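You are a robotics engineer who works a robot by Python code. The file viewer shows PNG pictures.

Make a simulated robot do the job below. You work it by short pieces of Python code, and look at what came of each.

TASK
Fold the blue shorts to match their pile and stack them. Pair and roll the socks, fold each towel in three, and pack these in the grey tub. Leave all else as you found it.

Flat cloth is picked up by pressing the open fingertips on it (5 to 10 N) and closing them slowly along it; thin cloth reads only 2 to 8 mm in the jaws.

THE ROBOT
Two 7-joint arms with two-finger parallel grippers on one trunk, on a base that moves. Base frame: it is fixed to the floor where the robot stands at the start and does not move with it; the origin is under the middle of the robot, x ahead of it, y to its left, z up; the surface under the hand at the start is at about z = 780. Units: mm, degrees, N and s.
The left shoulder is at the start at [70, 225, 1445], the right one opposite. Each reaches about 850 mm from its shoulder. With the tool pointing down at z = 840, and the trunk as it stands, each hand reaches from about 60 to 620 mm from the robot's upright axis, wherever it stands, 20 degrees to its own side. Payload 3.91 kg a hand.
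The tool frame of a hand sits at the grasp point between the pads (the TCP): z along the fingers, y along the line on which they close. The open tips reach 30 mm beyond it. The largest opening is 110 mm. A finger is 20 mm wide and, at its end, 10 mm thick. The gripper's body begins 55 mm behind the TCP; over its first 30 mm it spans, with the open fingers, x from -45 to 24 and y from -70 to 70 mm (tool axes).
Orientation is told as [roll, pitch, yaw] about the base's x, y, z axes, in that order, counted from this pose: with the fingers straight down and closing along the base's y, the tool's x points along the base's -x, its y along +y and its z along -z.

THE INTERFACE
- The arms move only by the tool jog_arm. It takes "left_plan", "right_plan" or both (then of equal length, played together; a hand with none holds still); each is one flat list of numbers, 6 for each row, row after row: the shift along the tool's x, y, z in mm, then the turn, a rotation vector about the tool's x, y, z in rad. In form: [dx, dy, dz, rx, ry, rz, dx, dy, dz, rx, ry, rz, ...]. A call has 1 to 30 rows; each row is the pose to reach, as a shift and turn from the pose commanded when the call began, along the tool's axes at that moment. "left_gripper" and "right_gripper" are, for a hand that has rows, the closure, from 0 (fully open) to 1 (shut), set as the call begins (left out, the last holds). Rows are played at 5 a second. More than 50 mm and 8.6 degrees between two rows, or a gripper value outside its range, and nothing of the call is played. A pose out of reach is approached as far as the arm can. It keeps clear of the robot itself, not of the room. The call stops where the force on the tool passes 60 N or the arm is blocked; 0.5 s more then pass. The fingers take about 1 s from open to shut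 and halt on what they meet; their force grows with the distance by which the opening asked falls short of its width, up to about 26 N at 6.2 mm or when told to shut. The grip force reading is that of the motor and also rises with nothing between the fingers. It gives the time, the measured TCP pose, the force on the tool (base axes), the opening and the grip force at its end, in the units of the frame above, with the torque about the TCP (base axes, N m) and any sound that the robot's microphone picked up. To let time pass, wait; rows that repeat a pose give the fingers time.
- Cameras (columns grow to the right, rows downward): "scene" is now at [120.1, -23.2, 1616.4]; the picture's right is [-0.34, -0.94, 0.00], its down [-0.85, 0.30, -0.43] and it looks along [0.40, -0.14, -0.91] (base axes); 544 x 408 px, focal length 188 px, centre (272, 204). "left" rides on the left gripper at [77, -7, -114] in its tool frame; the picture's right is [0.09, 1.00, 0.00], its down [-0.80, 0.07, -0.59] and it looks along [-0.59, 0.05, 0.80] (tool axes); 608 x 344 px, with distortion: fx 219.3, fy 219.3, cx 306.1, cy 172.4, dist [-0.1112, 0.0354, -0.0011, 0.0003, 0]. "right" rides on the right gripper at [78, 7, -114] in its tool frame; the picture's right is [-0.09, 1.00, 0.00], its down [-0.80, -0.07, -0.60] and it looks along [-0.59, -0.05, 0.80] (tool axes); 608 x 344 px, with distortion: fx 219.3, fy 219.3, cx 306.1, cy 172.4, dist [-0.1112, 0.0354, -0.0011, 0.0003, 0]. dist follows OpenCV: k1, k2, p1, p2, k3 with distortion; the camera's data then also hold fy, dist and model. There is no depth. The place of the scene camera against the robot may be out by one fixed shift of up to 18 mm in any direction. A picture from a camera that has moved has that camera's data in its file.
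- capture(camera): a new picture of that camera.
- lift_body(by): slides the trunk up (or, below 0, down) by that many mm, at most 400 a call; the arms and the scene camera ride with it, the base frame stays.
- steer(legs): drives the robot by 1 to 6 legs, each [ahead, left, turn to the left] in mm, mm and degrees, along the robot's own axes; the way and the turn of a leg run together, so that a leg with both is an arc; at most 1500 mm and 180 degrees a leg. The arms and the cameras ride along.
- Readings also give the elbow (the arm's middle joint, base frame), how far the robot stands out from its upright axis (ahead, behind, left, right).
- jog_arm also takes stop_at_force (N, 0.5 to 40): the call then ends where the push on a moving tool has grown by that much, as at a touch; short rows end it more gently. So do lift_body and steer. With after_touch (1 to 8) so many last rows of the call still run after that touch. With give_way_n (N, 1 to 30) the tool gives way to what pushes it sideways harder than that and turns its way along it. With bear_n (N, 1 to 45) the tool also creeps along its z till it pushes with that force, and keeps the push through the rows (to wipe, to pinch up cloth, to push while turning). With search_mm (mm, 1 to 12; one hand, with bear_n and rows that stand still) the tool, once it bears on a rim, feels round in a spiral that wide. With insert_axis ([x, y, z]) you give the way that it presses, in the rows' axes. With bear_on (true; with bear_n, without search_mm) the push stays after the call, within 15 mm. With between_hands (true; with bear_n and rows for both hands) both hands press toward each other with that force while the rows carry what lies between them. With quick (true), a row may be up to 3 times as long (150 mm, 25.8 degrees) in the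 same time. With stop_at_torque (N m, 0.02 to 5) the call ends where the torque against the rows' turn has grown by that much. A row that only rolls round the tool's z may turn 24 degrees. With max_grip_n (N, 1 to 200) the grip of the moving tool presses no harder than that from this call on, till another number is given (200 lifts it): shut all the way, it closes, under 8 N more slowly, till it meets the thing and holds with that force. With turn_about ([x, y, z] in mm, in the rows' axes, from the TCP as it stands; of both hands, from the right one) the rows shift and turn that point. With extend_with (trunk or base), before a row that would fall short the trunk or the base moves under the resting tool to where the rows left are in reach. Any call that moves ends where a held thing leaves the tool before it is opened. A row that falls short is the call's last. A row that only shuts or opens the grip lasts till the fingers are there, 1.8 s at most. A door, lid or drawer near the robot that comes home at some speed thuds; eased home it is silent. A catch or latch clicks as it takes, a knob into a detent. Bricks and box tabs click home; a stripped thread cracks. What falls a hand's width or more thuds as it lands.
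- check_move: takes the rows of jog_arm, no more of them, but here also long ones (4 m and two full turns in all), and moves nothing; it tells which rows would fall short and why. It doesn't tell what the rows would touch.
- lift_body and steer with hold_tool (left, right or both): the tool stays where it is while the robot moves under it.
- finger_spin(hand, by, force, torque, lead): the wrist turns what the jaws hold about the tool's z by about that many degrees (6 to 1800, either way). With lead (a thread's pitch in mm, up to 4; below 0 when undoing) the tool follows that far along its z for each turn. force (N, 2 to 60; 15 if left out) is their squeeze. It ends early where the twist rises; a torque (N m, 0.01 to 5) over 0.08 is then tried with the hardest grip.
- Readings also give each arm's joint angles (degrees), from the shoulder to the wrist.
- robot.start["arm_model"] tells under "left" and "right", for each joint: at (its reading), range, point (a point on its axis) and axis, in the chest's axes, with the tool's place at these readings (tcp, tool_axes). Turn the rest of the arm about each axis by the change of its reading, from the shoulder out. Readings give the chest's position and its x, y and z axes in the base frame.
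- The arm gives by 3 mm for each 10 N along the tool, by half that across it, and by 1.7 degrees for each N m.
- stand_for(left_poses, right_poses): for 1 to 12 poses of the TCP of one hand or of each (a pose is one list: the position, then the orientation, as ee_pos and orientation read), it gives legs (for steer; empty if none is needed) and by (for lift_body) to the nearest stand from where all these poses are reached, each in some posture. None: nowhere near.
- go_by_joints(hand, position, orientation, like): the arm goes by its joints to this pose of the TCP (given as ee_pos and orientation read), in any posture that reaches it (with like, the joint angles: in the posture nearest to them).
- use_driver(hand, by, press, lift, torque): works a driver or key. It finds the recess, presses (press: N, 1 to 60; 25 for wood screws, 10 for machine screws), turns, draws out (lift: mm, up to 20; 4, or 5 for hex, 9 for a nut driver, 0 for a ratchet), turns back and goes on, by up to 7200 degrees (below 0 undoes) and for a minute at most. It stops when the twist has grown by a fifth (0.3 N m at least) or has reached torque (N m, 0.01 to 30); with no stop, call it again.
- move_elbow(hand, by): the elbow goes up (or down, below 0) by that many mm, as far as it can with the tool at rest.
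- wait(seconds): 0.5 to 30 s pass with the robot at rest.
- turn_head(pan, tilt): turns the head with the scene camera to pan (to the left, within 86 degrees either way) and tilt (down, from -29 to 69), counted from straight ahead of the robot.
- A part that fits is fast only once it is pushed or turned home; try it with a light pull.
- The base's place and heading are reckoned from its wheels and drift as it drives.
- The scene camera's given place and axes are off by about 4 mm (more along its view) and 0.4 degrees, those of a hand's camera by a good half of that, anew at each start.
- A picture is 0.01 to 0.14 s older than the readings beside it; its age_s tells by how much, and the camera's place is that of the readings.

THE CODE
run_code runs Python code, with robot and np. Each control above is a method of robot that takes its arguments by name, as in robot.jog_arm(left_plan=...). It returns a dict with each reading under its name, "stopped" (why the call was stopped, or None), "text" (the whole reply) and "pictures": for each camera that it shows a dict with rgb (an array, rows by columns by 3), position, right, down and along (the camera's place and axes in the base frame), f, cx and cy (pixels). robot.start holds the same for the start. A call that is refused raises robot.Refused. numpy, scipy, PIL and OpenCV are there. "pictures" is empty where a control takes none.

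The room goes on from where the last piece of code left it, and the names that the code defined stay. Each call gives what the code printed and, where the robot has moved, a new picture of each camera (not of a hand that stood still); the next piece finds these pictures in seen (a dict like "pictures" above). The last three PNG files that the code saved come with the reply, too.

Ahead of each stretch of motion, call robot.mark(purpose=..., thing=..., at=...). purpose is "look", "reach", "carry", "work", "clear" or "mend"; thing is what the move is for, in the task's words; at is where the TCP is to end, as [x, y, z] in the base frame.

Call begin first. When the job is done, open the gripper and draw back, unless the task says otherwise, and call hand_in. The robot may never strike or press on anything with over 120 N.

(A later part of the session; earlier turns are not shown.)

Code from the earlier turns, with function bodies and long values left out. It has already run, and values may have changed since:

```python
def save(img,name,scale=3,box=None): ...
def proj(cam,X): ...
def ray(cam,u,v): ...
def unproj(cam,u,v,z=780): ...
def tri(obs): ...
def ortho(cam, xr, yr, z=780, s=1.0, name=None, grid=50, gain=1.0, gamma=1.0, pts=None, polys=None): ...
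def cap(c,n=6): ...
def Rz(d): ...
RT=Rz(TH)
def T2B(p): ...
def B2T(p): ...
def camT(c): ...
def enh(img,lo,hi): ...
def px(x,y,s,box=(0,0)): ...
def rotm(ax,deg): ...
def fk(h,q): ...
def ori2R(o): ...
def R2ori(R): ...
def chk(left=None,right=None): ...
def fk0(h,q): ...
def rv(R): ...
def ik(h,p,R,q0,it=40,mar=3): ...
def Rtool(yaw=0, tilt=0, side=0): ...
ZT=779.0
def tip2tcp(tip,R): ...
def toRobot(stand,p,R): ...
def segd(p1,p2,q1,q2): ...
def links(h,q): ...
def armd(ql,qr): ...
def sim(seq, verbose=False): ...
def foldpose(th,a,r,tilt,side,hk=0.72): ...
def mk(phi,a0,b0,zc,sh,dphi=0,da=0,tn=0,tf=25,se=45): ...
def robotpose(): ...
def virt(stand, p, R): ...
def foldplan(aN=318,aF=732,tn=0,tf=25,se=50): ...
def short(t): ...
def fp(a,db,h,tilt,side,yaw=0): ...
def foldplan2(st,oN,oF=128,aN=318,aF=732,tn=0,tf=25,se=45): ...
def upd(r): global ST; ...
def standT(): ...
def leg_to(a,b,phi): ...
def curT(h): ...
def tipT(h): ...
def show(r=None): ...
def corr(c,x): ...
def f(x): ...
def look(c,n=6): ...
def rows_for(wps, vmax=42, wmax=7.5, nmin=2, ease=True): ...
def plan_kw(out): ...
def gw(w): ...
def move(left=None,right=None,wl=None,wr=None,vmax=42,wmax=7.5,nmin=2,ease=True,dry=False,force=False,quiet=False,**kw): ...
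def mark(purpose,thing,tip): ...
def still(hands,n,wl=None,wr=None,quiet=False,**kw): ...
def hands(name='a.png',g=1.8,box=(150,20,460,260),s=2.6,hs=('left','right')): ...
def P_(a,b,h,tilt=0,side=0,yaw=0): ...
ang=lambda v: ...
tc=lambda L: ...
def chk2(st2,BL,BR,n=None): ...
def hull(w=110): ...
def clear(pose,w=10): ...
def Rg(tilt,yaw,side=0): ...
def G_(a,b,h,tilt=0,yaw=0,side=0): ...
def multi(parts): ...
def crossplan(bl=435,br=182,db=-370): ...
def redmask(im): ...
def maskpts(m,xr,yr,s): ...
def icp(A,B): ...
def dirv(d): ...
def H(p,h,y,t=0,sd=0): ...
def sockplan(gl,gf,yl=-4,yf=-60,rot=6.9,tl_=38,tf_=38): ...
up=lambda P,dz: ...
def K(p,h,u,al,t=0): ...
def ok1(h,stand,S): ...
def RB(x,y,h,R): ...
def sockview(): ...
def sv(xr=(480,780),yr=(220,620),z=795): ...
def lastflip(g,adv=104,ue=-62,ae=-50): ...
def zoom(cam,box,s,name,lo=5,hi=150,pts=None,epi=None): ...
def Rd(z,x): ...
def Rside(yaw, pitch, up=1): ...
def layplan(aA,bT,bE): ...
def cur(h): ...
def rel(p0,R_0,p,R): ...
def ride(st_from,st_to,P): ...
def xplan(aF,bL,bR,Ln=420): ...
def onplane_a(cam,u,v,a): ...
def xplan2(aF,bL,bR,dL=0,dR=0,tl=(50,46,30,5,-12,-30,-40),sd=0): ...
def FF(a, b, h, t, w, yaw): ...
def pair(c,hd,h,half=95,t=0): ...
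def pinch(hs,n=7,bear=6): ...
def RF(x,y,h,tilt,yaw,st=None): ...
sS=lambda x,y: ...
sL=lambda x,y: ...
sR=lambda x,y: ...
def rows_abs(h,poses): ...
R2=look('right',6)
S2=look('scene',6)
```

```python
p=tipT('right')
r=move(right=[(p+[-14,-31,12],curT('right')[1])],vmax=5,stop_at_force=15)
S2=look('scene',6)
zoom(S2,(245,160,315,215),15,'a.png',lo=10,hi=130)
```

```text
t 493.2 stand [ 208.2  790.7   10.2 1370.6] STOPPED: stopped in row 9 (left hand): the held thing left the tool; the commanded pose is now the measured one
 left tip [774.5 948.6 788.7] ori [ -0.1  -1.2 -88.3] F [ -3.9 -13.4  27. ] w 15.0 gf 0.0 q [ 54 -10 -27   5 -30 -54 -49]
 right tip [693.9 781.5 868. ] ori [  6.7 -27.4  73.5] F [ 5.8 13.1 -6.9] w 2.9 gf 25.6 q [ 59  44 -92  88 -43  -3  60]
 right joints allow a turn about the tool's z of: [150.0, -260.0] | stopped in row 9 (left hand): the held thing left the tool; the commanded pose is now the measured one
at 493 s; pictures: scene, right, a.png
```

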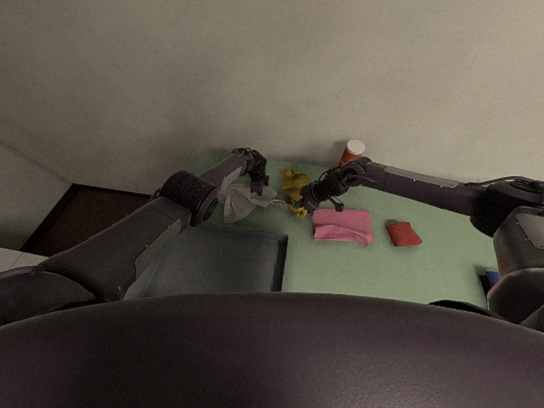

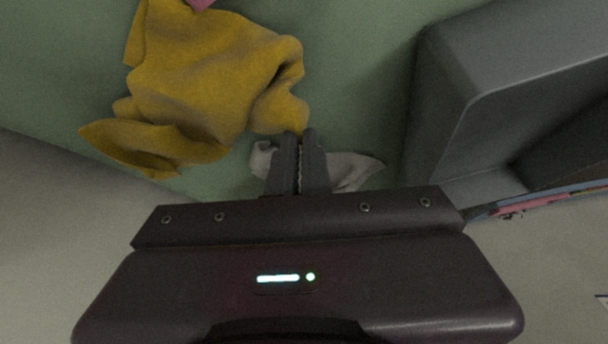

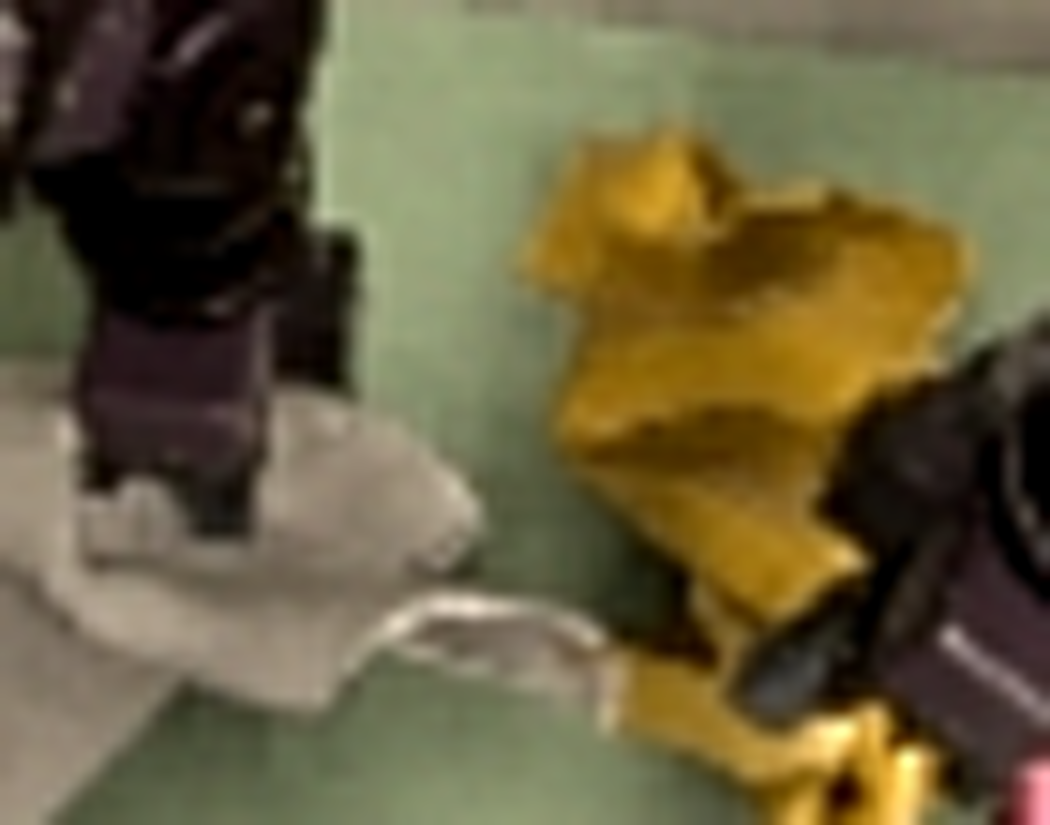

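```python
mark('mend','white towel: grip it beside the link',[725,880,785])
r=move(right=[([690,790,ZT+24],Rg(0,95,24))],vmax=22,quiet=True)
L=[([765,945,ZT+55],Rg(0,-88,-8)),([722,900,ZT+65],Rg(0,-65,-18))]
r=move(left=L,vmax=26,wl=45)
L2=look('left',6);S2=look('scene',6)
ortho(L2,(650,810),(800,980),790,5.5,'a.png',10,2.4,0.9)
zoom(L2,(200,40,430,205),5,'b.png',lo=5,hi=110)
```

```text
t 496.7 stand [ 208.2  790.7   10.3 1370.1]
 left tip [716.2 907.3 833.4] ori [ -7.7 -15.3 -63.5] F [-1.4 -2.1 -2.1] w 45.5 gf 0.0 q [ 33  -1 -15  48 -67 -63   4]
 right tip [688.6 784.9 803.7] ori [ -1.5 -23.2  95.1] F [2.9 0.4 0.7] w 2.9 gf 26.0 q [ 58  35 -99  77 -40  -3  40]
 left joints allow a turn about the tool's z of: [260.0, -70.0]
at 497 s; pictures: scene, right, left, a.png, b.png
```

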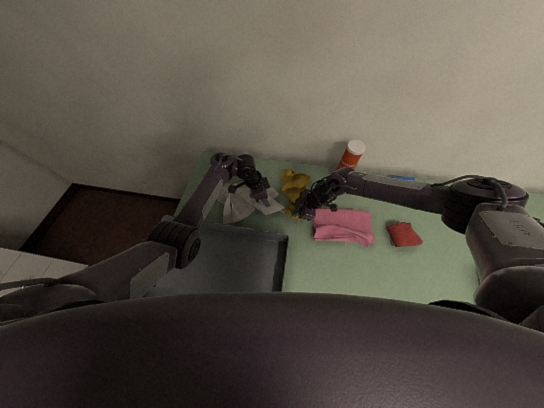

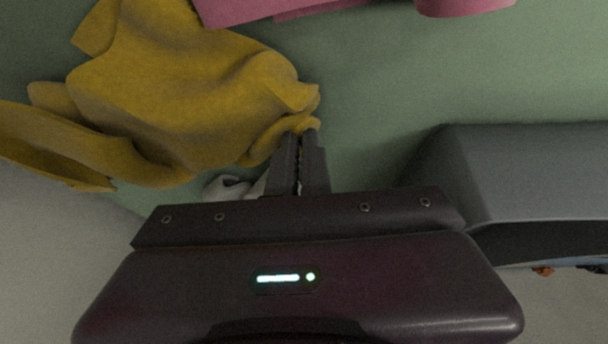

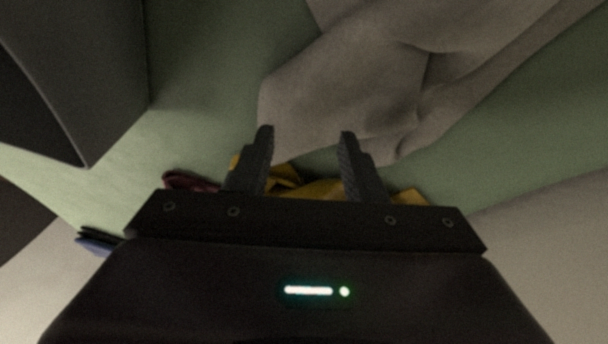

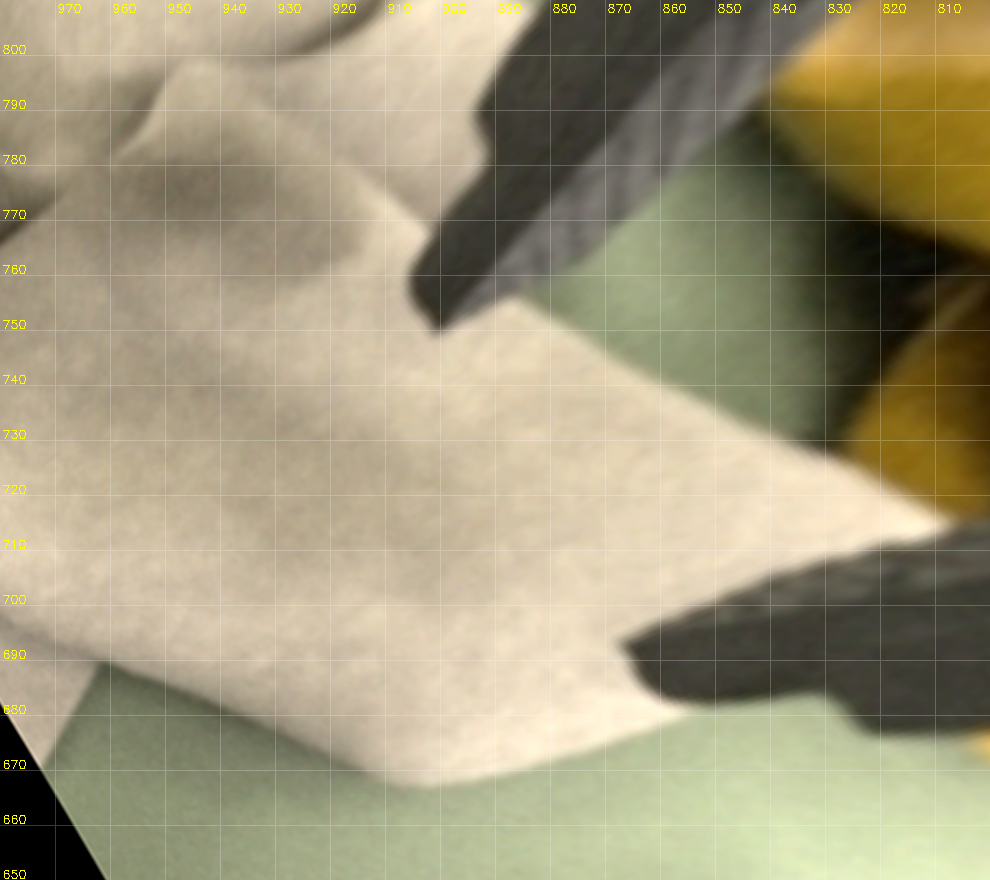

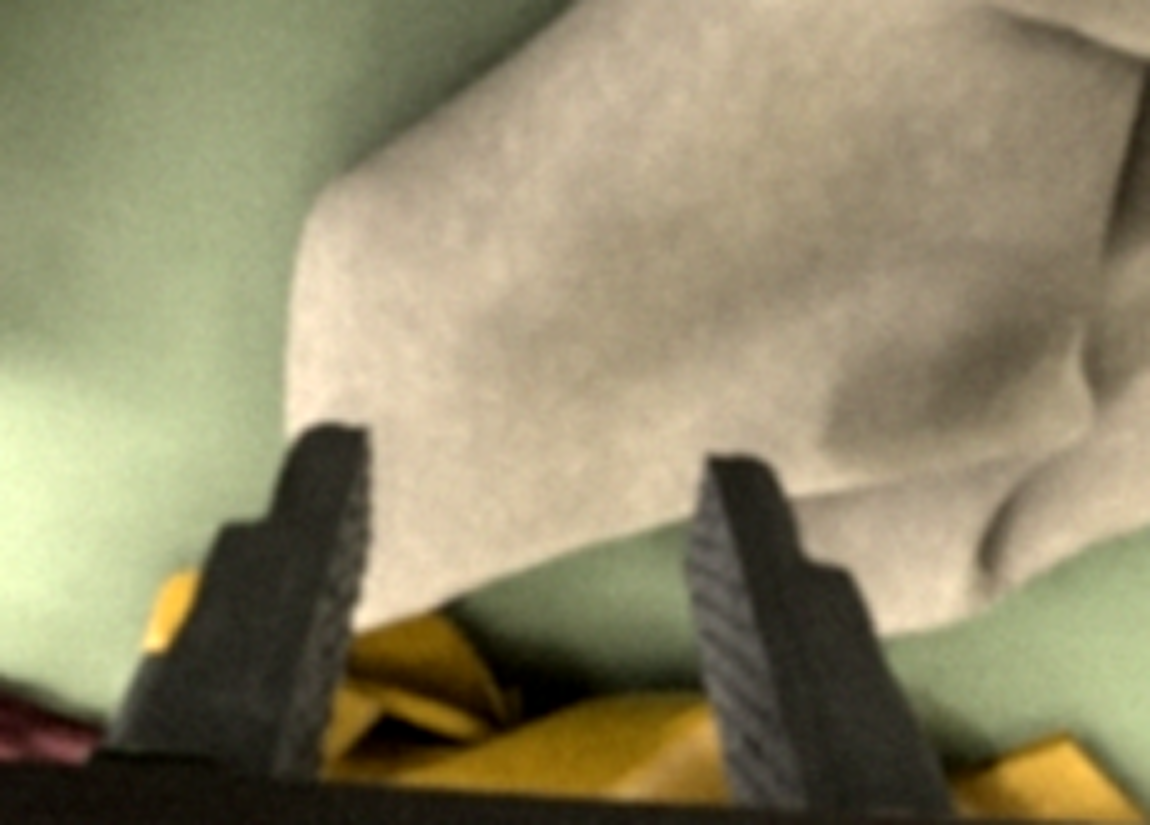

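```python
Rw=Rz(-25)@Rg(-6,-90,-18)
L=[([728,882,ZT+48],Rw),([730,872,ZT+12],Rw)]
if move(left=L,vmax=22,dry=True):
    r=move(left=L,vmax=22,wl=34,quiet=True)
    r=pinch(['left'],bear=5)
    L2=look('left',4)
    zoom(L2,(200,40,430,205),5,'b.png',lo=5,hi=110)
```

```text
rows 14 left hand would fall short: row 14 (row 14: the arm is stretched; short by 7.0 mm and 0.0 degrees; the last pose is in reach with the trunk moved by -150.0 mm; with extend_with the robot looks for a place from which the rows are in reach)
at 497 s; pictures: scene
```

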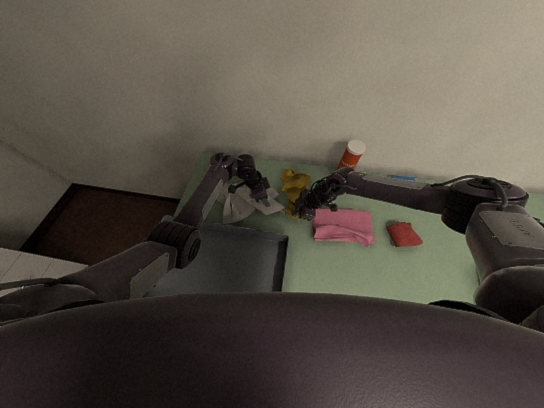

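```python
Rw=Rz(-12)@Rg(0,-90,-18)
L=[([724,882,ZT+48],Rw),([729,870,ZT+12],Rw)]
if move(left=L+[([729,870,ZT+2],Rw)],vmax=22,dry=True):
    r=move(left=L,vmax=22,wl=36,quiet=True)
    r=pinch(['left'],bear=5)
    L2=look('left',4)
    zoom(L2,(200,40,430,205),5,'b.png',lo=5,hi=110)
```

```text
rows 12 every row is in reach
t 502.9 stand [ 208.2  790.7   10.3 1370.7]
 left tip [730.7 868.  789.2] ori [   0.5  -18.4 -102.4] F [-3.1 -0.9  6.3] w 6.6 gf 25.7 q [ 47  -8 -25  16 -51 -49 -46]
 right tip [688.5 784.8 803.5] ori [ -1.5 -23.2  95.1] F [3.  1.1 1.1] w 2.9 gf 26.2 q [ 58  35 -99  76 -40  -2  40]
 left joints allow a turn about the tool's z of: [120.0, -110.0]
at 503 s; pictures: scene, left, b.png
```

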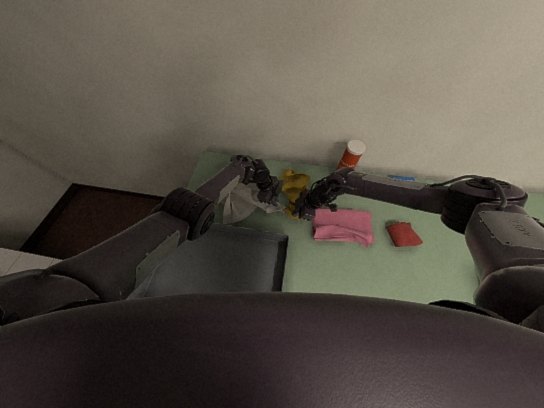

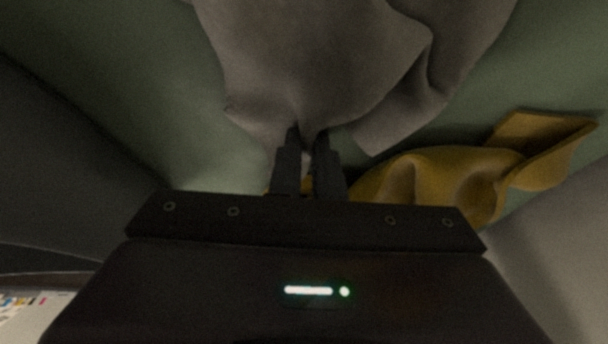

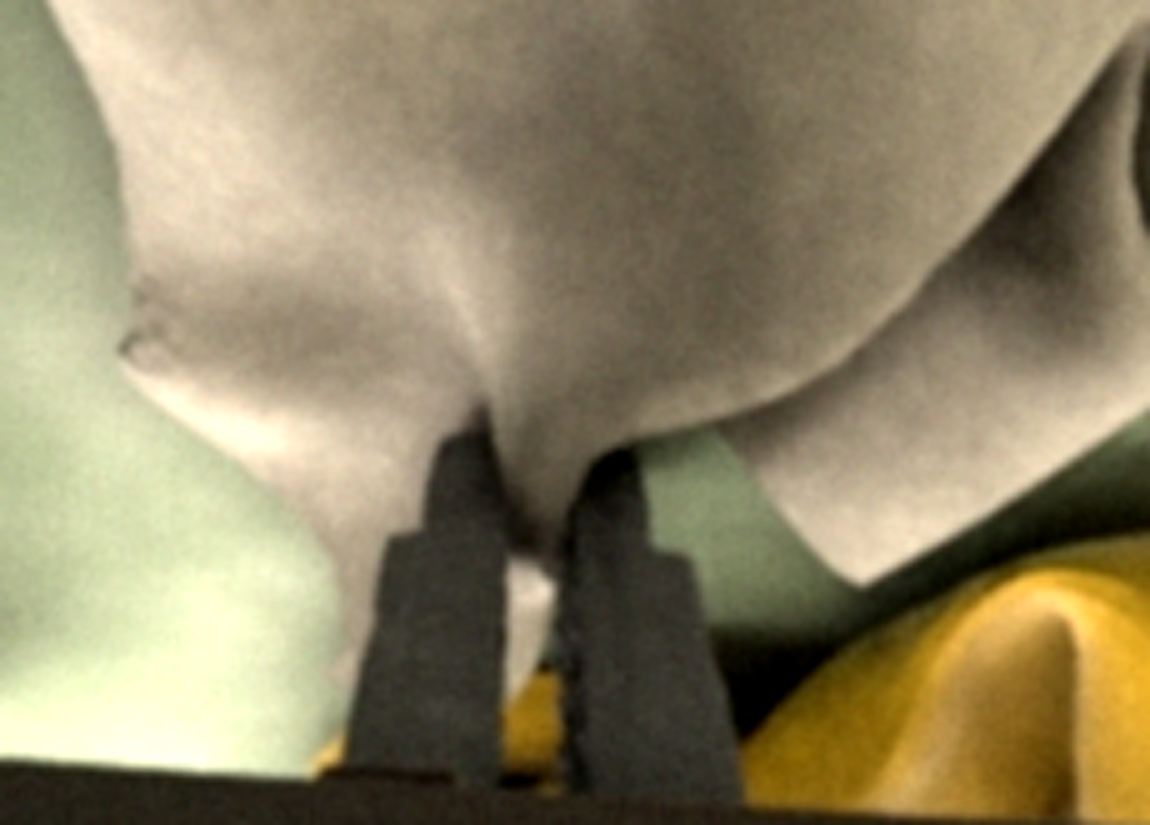

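```python
mark('mend','part the white towel from the yellow',[715,955,840])
r=move(left=[([715,890,ZT+60],Rg(0,-92,-20))],right=[([700,788,ZT+60],Rg(0,90,22))],vmax=16,quiet=True)
r=move(left=[([718,960,ZT+62],Rg(0,-90,-20))],vmax=5,stop_at_force=40)
S2=look('scene',6)
zoom(S2,(240,165,310,220),15,'a.png',lo=10,hi=130)
```

```text
t 508.1 stand [ 208.3  790.7   10.3 1370.5]
 left tip [714.6 940.4 841.5] ori [ -0.3 -23.1 -90.6] F [ -6.3 -37.4   0.4] w 6.6 gf 26.3 q [ 36   5 -17  45 -76 -51 -18]
 right tip [700.9 810.2 844.4] ori [ -0.9 -25.6  91.1] F [ 7.  36.5 -0.6] w 2.9 gf 25.6 q [ 61  36 -97  81 -42  -3  47]
 left joints allow a turn about the tool's z of: [230.0, -140.0]
at 508 s; pictures: scene, right, left, a.png
```

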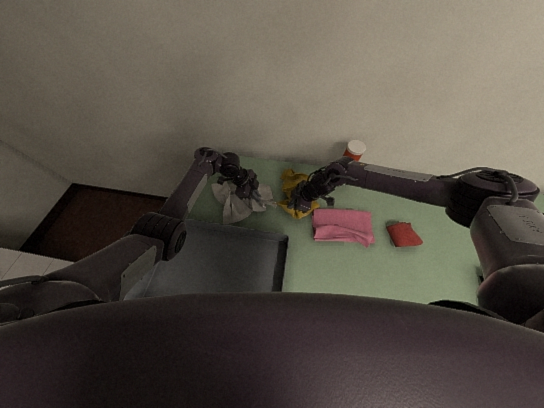

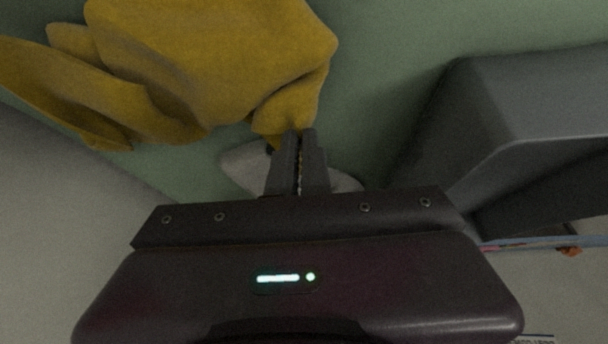

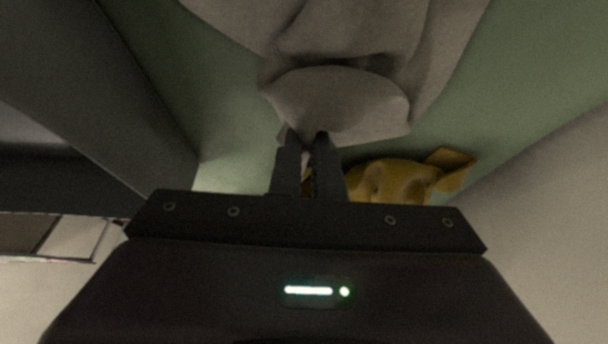

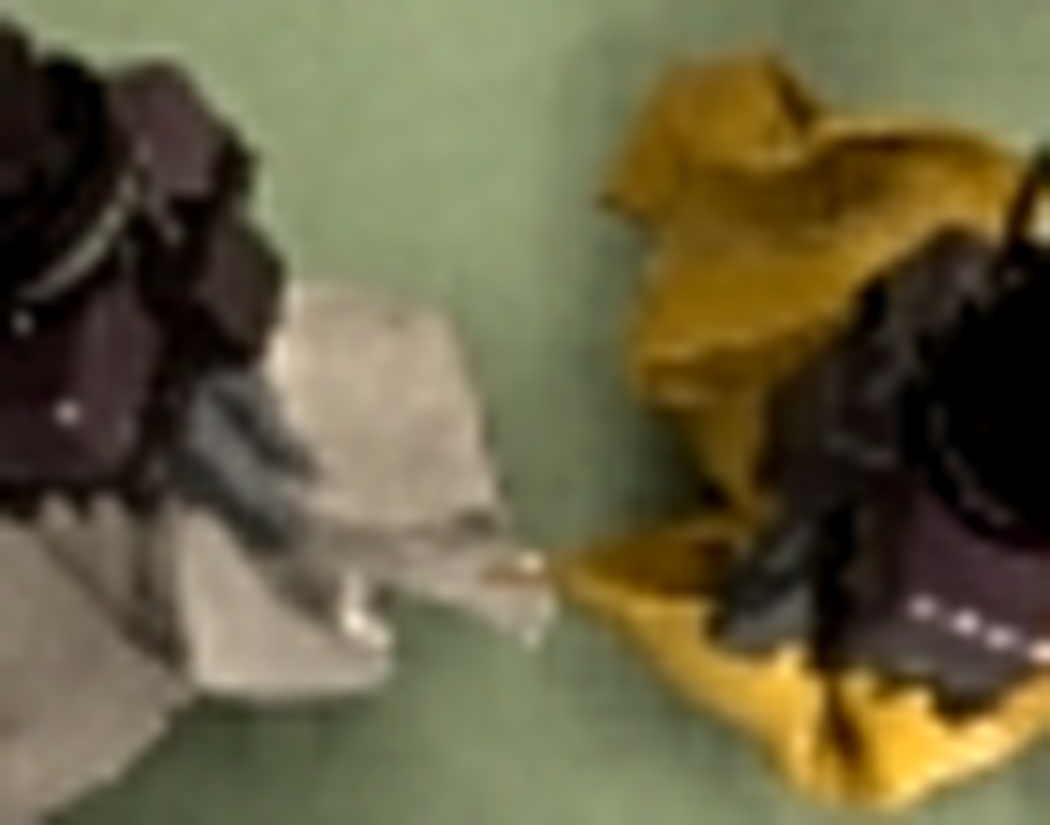

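```python
# commanded tips (the arms give under load)
Lc_=np.array([718,960,ZT+62.]);Rc_=np.array([700,788,ZT+60.])
def mv_abs(Lp,Rp,**kw):
    # rows relative to the commanded poses CMD
    a={}
    for h,P in (('left',Lp),('right',Rp)):
        tip0,R_0=CMD[h];p0=T2B(tip2tcp(tip0,R_0));out=[]
        for tip,R in P: out+=rel(p0,RT@R_0,T2B(tip2tcp(np.array(tip,float),R)),RT@R)
        a[h+'_plan']=[float(x) for x in out]
    t=robot.check_move(**a)['text']
    if 'every row' not in t: print(t);return None
    r=upd(robot.jog_arm(**a,**kw));show(r)
    if not r['stopped']: CMD['left']=(np.array(Lp[-1][0],float),Lp[-1][1]);CMD['right']=(np.array(Rp[-1][0],float),Rp[-1][1])
    return r
CMD={'left':(Lc_,Rg(0,-90,-20)),'right':(Rc_,Rg(0,90,22))}
n=7
Lp=[(Lc_+[0,8*i/n,10*i/n],Rg(48*i/n,-90,-20)) for i in range(1,n+1)]
Rp=[(Rc_+[0,0,10*i/n],Rg(-25*i/n,90,22)) for i in range(1,n+1)]
print(clear(Lp[-1],7),clear(Rp[-1],3))
r=mv_abs(Lp,Rp)
S2=look('scene',6)
zoom(S2,(240,165,310,220),15,'a.png',lo=10,hi=130)
```

```text
(68, 61) (104, 63)
t 509.9 stand [ 208.3  790.7   10.3 1370.5]
 left tip [712.1 947.6 851.5] ori [  49.8  -15.7 -107.9] F [ -2.1 -34.   -2.6] w 6.4 gf 26.4 q [  1  24 -28  88 -23 -20 -51]
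 right tip [701.2 807.3 851.6] ori [ 26.4 -22.4  80.4] F [ 2.8 32.   0.3] w 2.9 gf 26.6 q [ 66  17 -99  45 -64  29  42]
 left joints allow a turn about the tool's z of: [190.0, -110.0] | right joints allow a turn about the tool's z of: [150.0, -250.0]
at 510 s; pictures: scene, right, left, a.png
```

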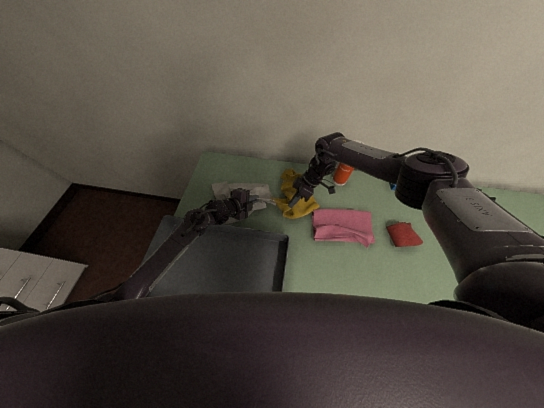

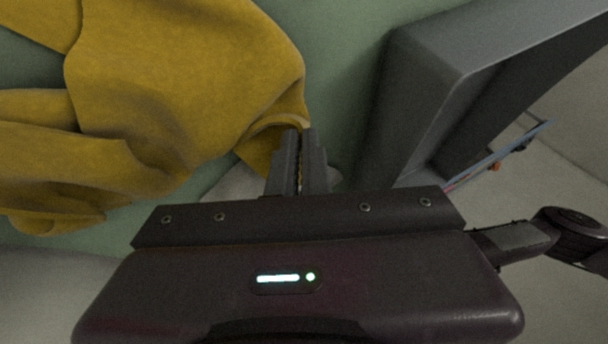

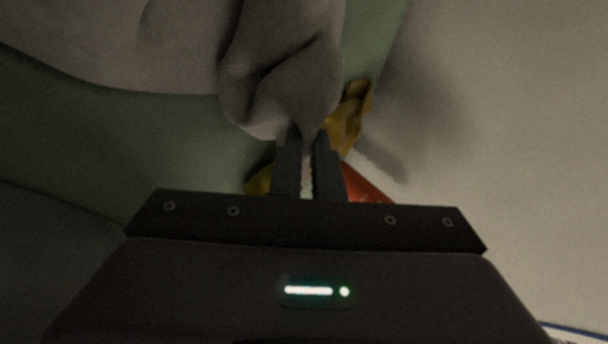

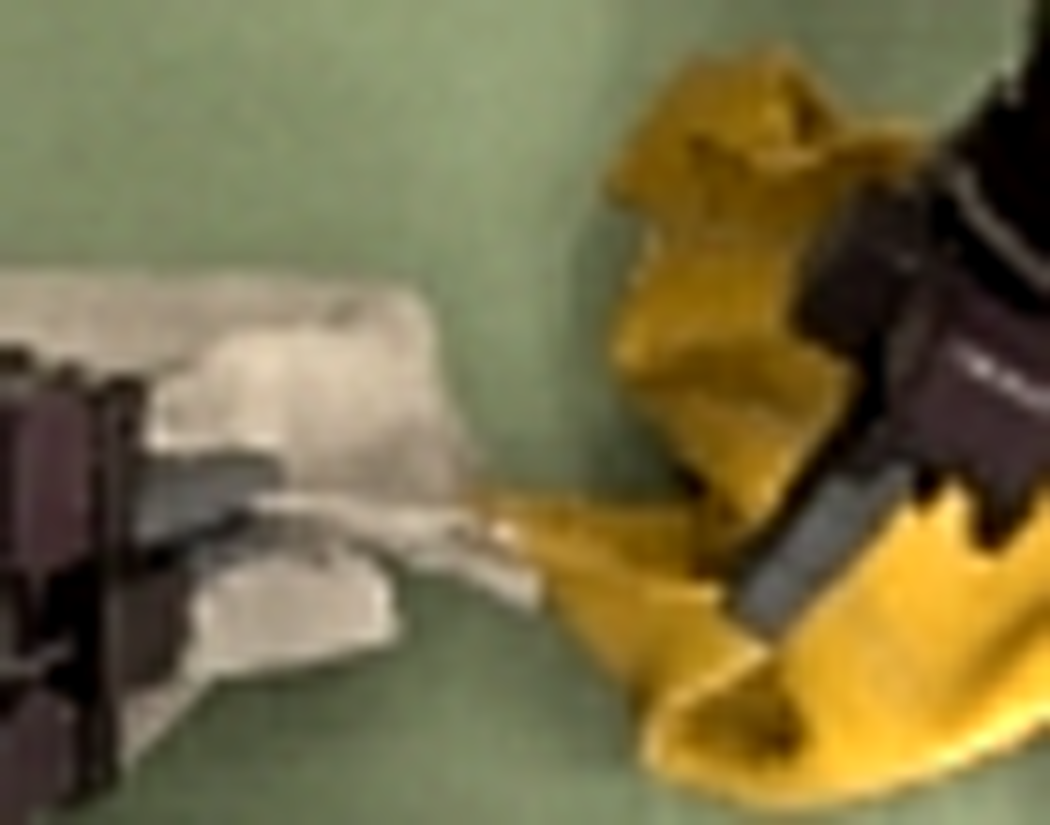

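```python
l0=CMD['left'][0];r0=CMD['right'][0]
n=12
Lp=[(l0+[-15*i/n,26*i/n,15*i/n],Rg(48-58*i/n,-90,-20)) for i in range(1,n+1)]
Rp=[(r0+[0,0,15*i/n],Rg(-25+75*i/n,90,22)) for i in range(1,n+1)]
print(clear(Lp[-1],7),clear(Rp[-1],3))
r=mv_abs(Lp,Rp)
S2=look('scene',6)
zoom(S2,(240,165,310,220),15,'a.png',lo=10,hi=130)
```

```text
(145, 82) (76, 75)
t 511.3 stand [ 208.2  790.8   10.3 1370.6] STOPPED: stopped in row 5 (right hand): the held thing left the tool; the commanded pose is now the measured one
 left tip [710.6 978.1 856.4] ori [ 27.4 -18.  -98.9] F [-2.4  0.7 -1.6] w 6.2 gf 26.0 q [ 12  21 -21  83 -51 -40 -30]
 right tip [700.2 787.3 853.8] ori [ -3.7 -21.6  91.5] F [ 4.4  0.6 -1.8] w 0.0 gf 18.8 q [ 61  39 -95  86 -44  -9  48]
 left joints allow a turn about the tool's z of: [210.0, -110.0] | right joints allow a turn about the tool's z of: [200.0, -250.0] | stopped in row 5 (right hand): the held thing left the tool; the commanded pose is now the measured one
at 512 s; pictures: scene, right, left, a.png
```

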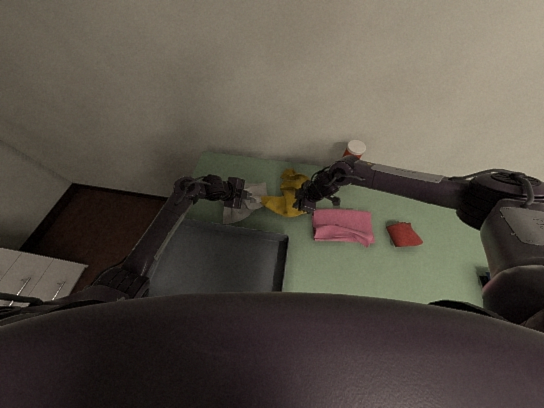

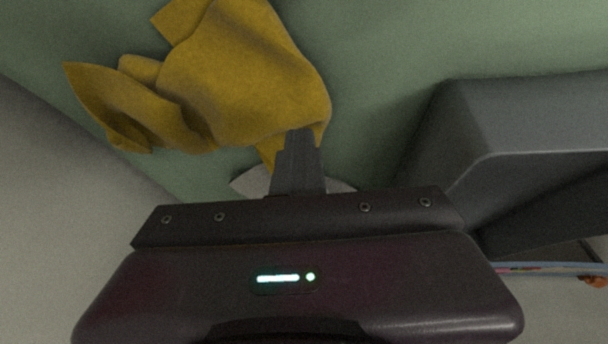

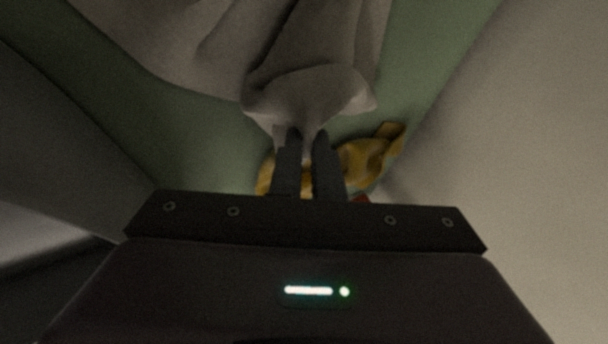

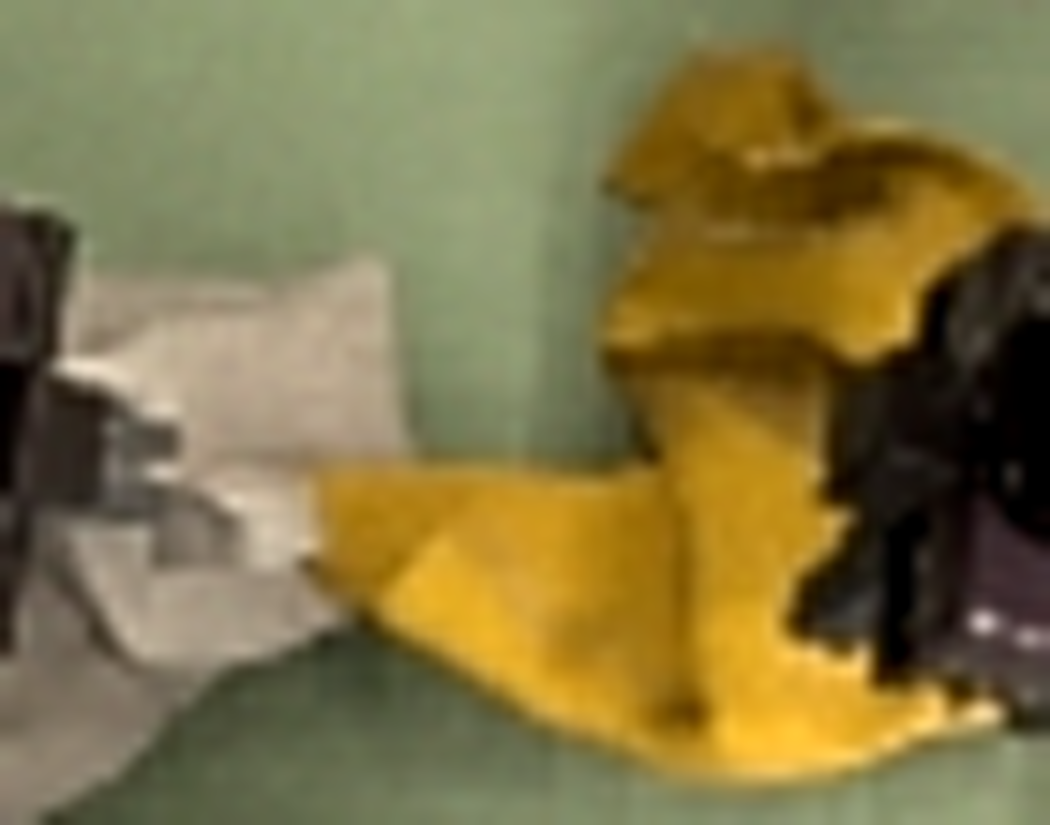

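```python
mark('mend','yellow towel: deeper grip beside the link',[715,880,790])
r=move(left=[([712,985,ZT+30],Rg(5,-90,-20))],right=[([715,862,ZT+70],Rg(0,92,18))],vmax=22,wr=70)
R2=look('right',6)
ortho(R2,(640,800),(810,1000),792,5,'a.png',10,2.0,0.9)
zoom(R2,(200,40,430,205),5,'b.png',lo=5,hi=130)
```

```text
t 513.9 stand [ 208.3  790.7   10.3 1370.6]
 left tip [712.6 985.2 810.3] ori [  5.5 -20.2 -91.7] F [ 0.8 -0.1  1.5] w 6.4 gf 25.6 q [ 31  12 -22  50 -67 -45 -24]
 right tip [714.4 860.9 849.2] ori [ -0.8 -18.1  92. ] F [ 4.3 -0.1 -1.2] w 69.5 gf 0.1 q [ 63  22 -94  70 -52  -8  50]
 left joints allow a turn about the tool's z of: [230.0, -140.0] | right joints allow a turn about the tool's z of: [200.0, -260.0]
at 514 s; pictures: scene, right, left, a.png, b.png
```

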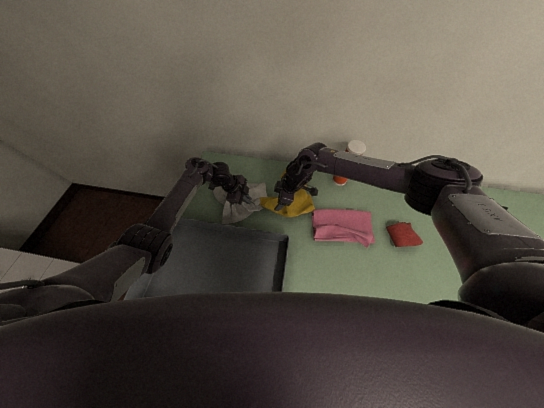

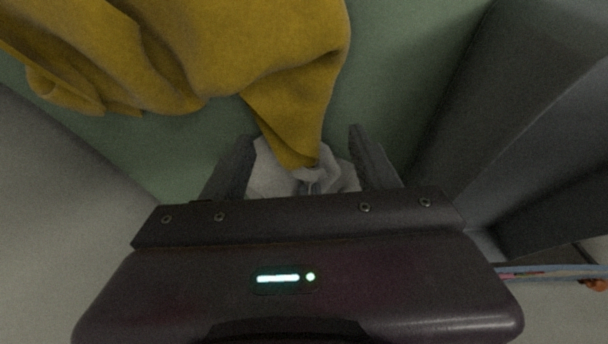

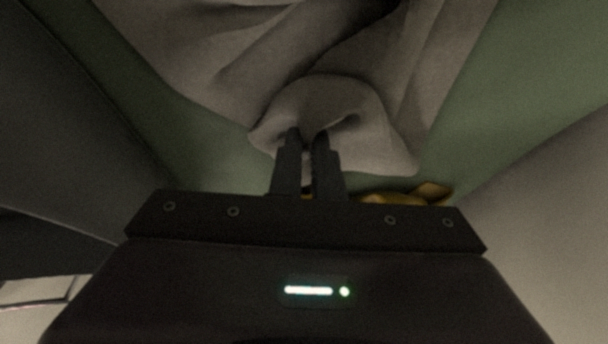

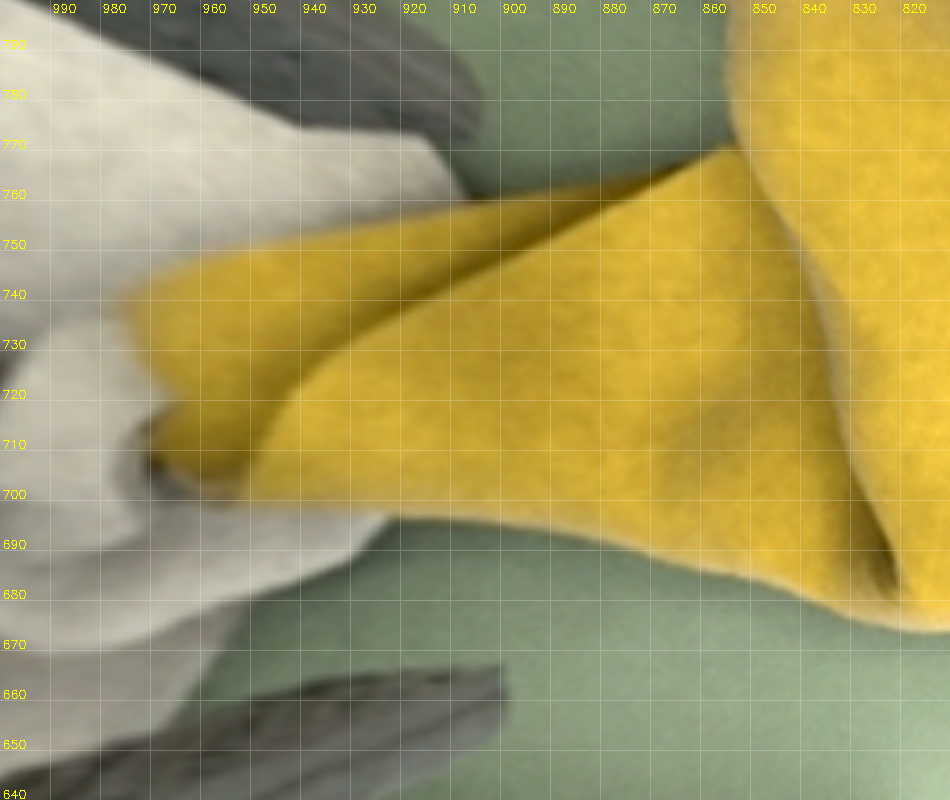

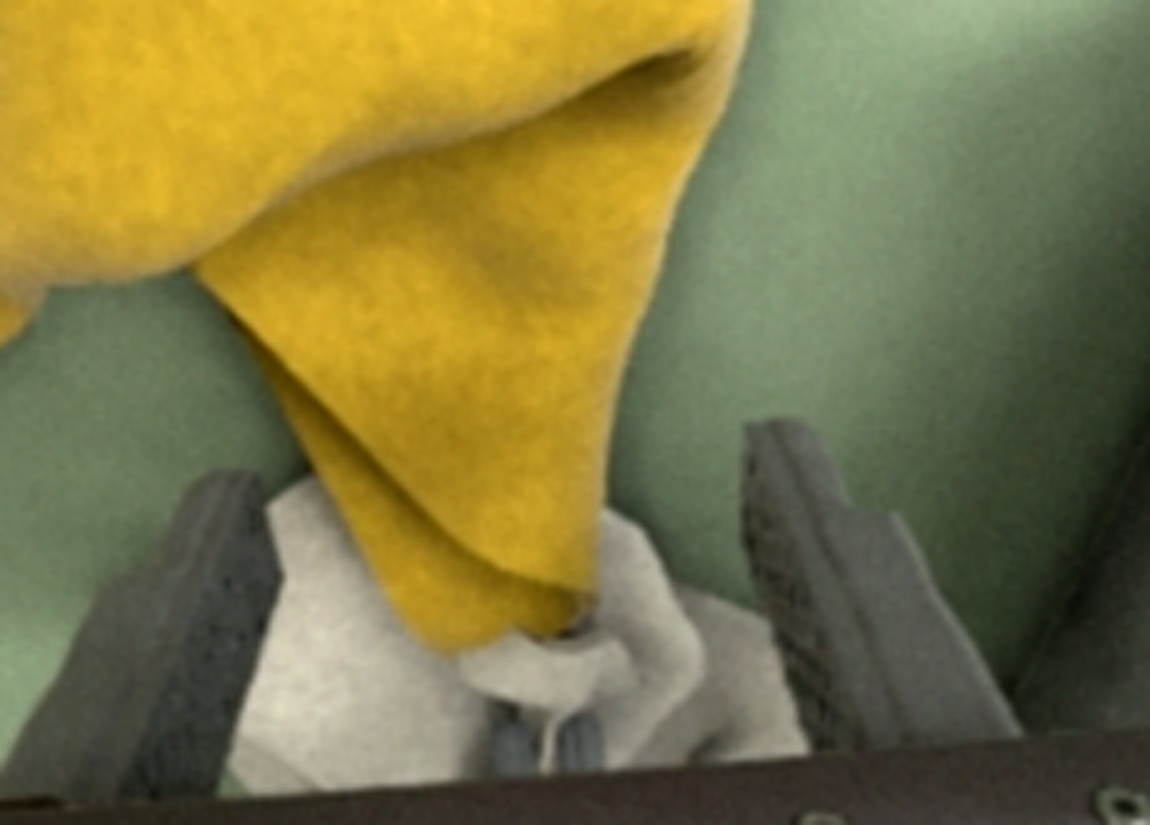

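```python
r=move(right=[([727,880,ZT+35],Rg(0,90,16)),([727,886,ZT+9],Rg(0,90,15))],vmax=22,wr=80,quiet=True)
still(['right'],2,bear_n=3,quiet=True)
r=still(['right'],1,wr=0)
R2=look('right',3)
zoom(R2,(200,40,430,205),5,'b.png',lo=5,hi=130)
```

```text
t 519.9 stand [ 208.3  790.7   10.3 1370.6]
 left tip [712.6 985.4 810.2] ori [  5.5 -20.2 -91.7] F [ 0.1 -0.2  1.3] w 6.4 gf 25.8 q [ 31  12 -22  50 -67 -45 -24]
 right tip [726.9 886.9 786. ] ori [  0.2 -14.7  90.2] F [-0.1  1.7 -1. ] w 7.7 gf 23.1 q [ 59   6 -97  44 -50  -4  45]
 right joints allow a turn about the tool's z of: [210.0, -260.0]
at 520 s; pictures: scene, right, b.png
```

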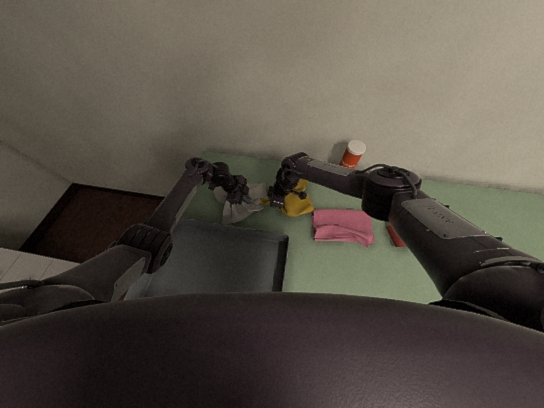

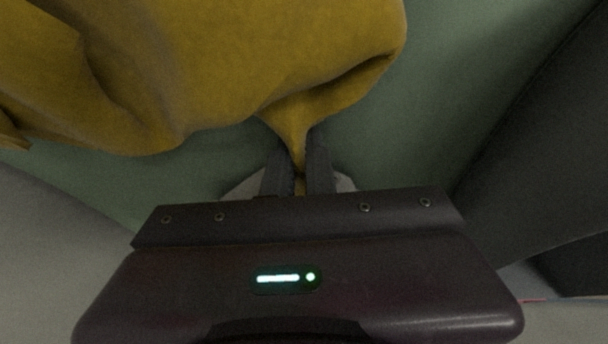

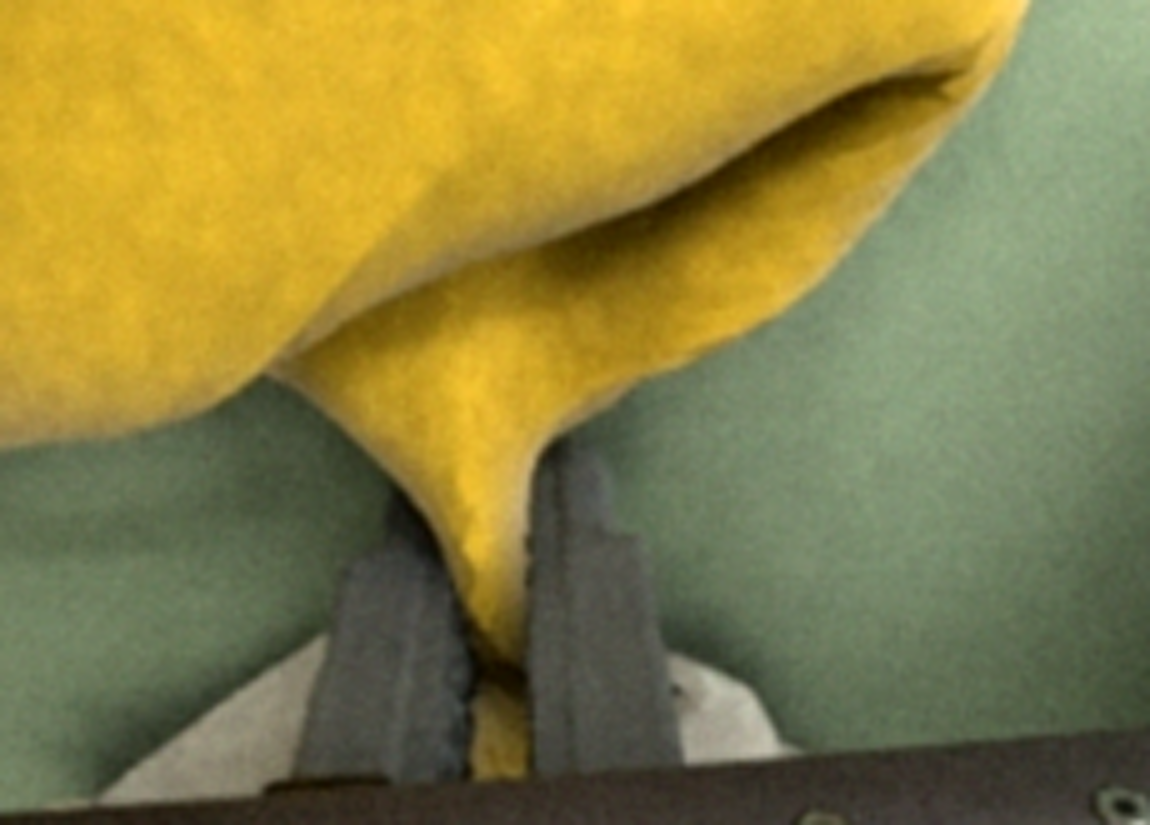

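```python
mark('mend','part the yellow towel from the white',[712,815,850])
CMD={'left':(np.array([712,1000,ZT+65.]),Rg(0,-60,-8)),'right':(np.array([712,855,ZT+70.]),Rg(0,120,8))}
r=move(left=[CMD['left']],right=[CMD['right']],vmax=16)
l0=CMD['left'][0];r0=CMD['right'][0];n=12
Lp=[(l0+[0,35*i/n,0],CMD['left'][1]) for i in range(1,n+1)]
Rp=[(r0+[0,-35*i/n,0],CMD['right'][1]) for i in range(1,n+1)]
r=mv_abs(Lp,Rp)
S2=look('scene',6)
zoom(S2,(230,165,300,220),15,'a.png',lo=10,hi=130)
```

```text
t 521.5 stand [ 208.3  790.7   10.3 1370.6]
 left tip [711.7 990.6 844.1] ori [ -4.9  -8.4 -60.6] F [ -1.5 -18.1   2.9] w 6.8 gf 26.3 q [ 33   6 -14  52 -75 -67  12]
 right tip [711.1 862.6 849.2] ori [ -4.9  -7.9 120. ] F [ 3.5 17.9 -6.9] w 7.9 gf 23.2 q [  69   14 -103   66  -57   -7   31]
 left joints allow a turn about the tool's z of: [260.0, -180.0] | right joints allow a turn about the tool's z of: [240.0, -230.0]
t 524.5 stand [ 208.3  790.7   10.3 1371.6]
 left tip [ 711.7 1015.1  844.6] ori [ -5.7  -9.6 -60.7] F [ -4.2 -39.5   1.8] w 5.3 gf 25.8 q [ 34   8 -13  50 -76 -65  10]
 right tip [710.9 840.8 852.5] ori [ -6.1  -9.6 120.4] F [ 3.9 40.5 -5.9] w 7.9 gf 24.1 q [  70   20 -104   72  -54   -7   30]
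 left joints allow a turn about the tool's z of: [250.0, -240.0] | right joints allow a turn about the tool's z of: [250.0, -230.0]
at 525 s; pictures: scene, right, left, a.png
```

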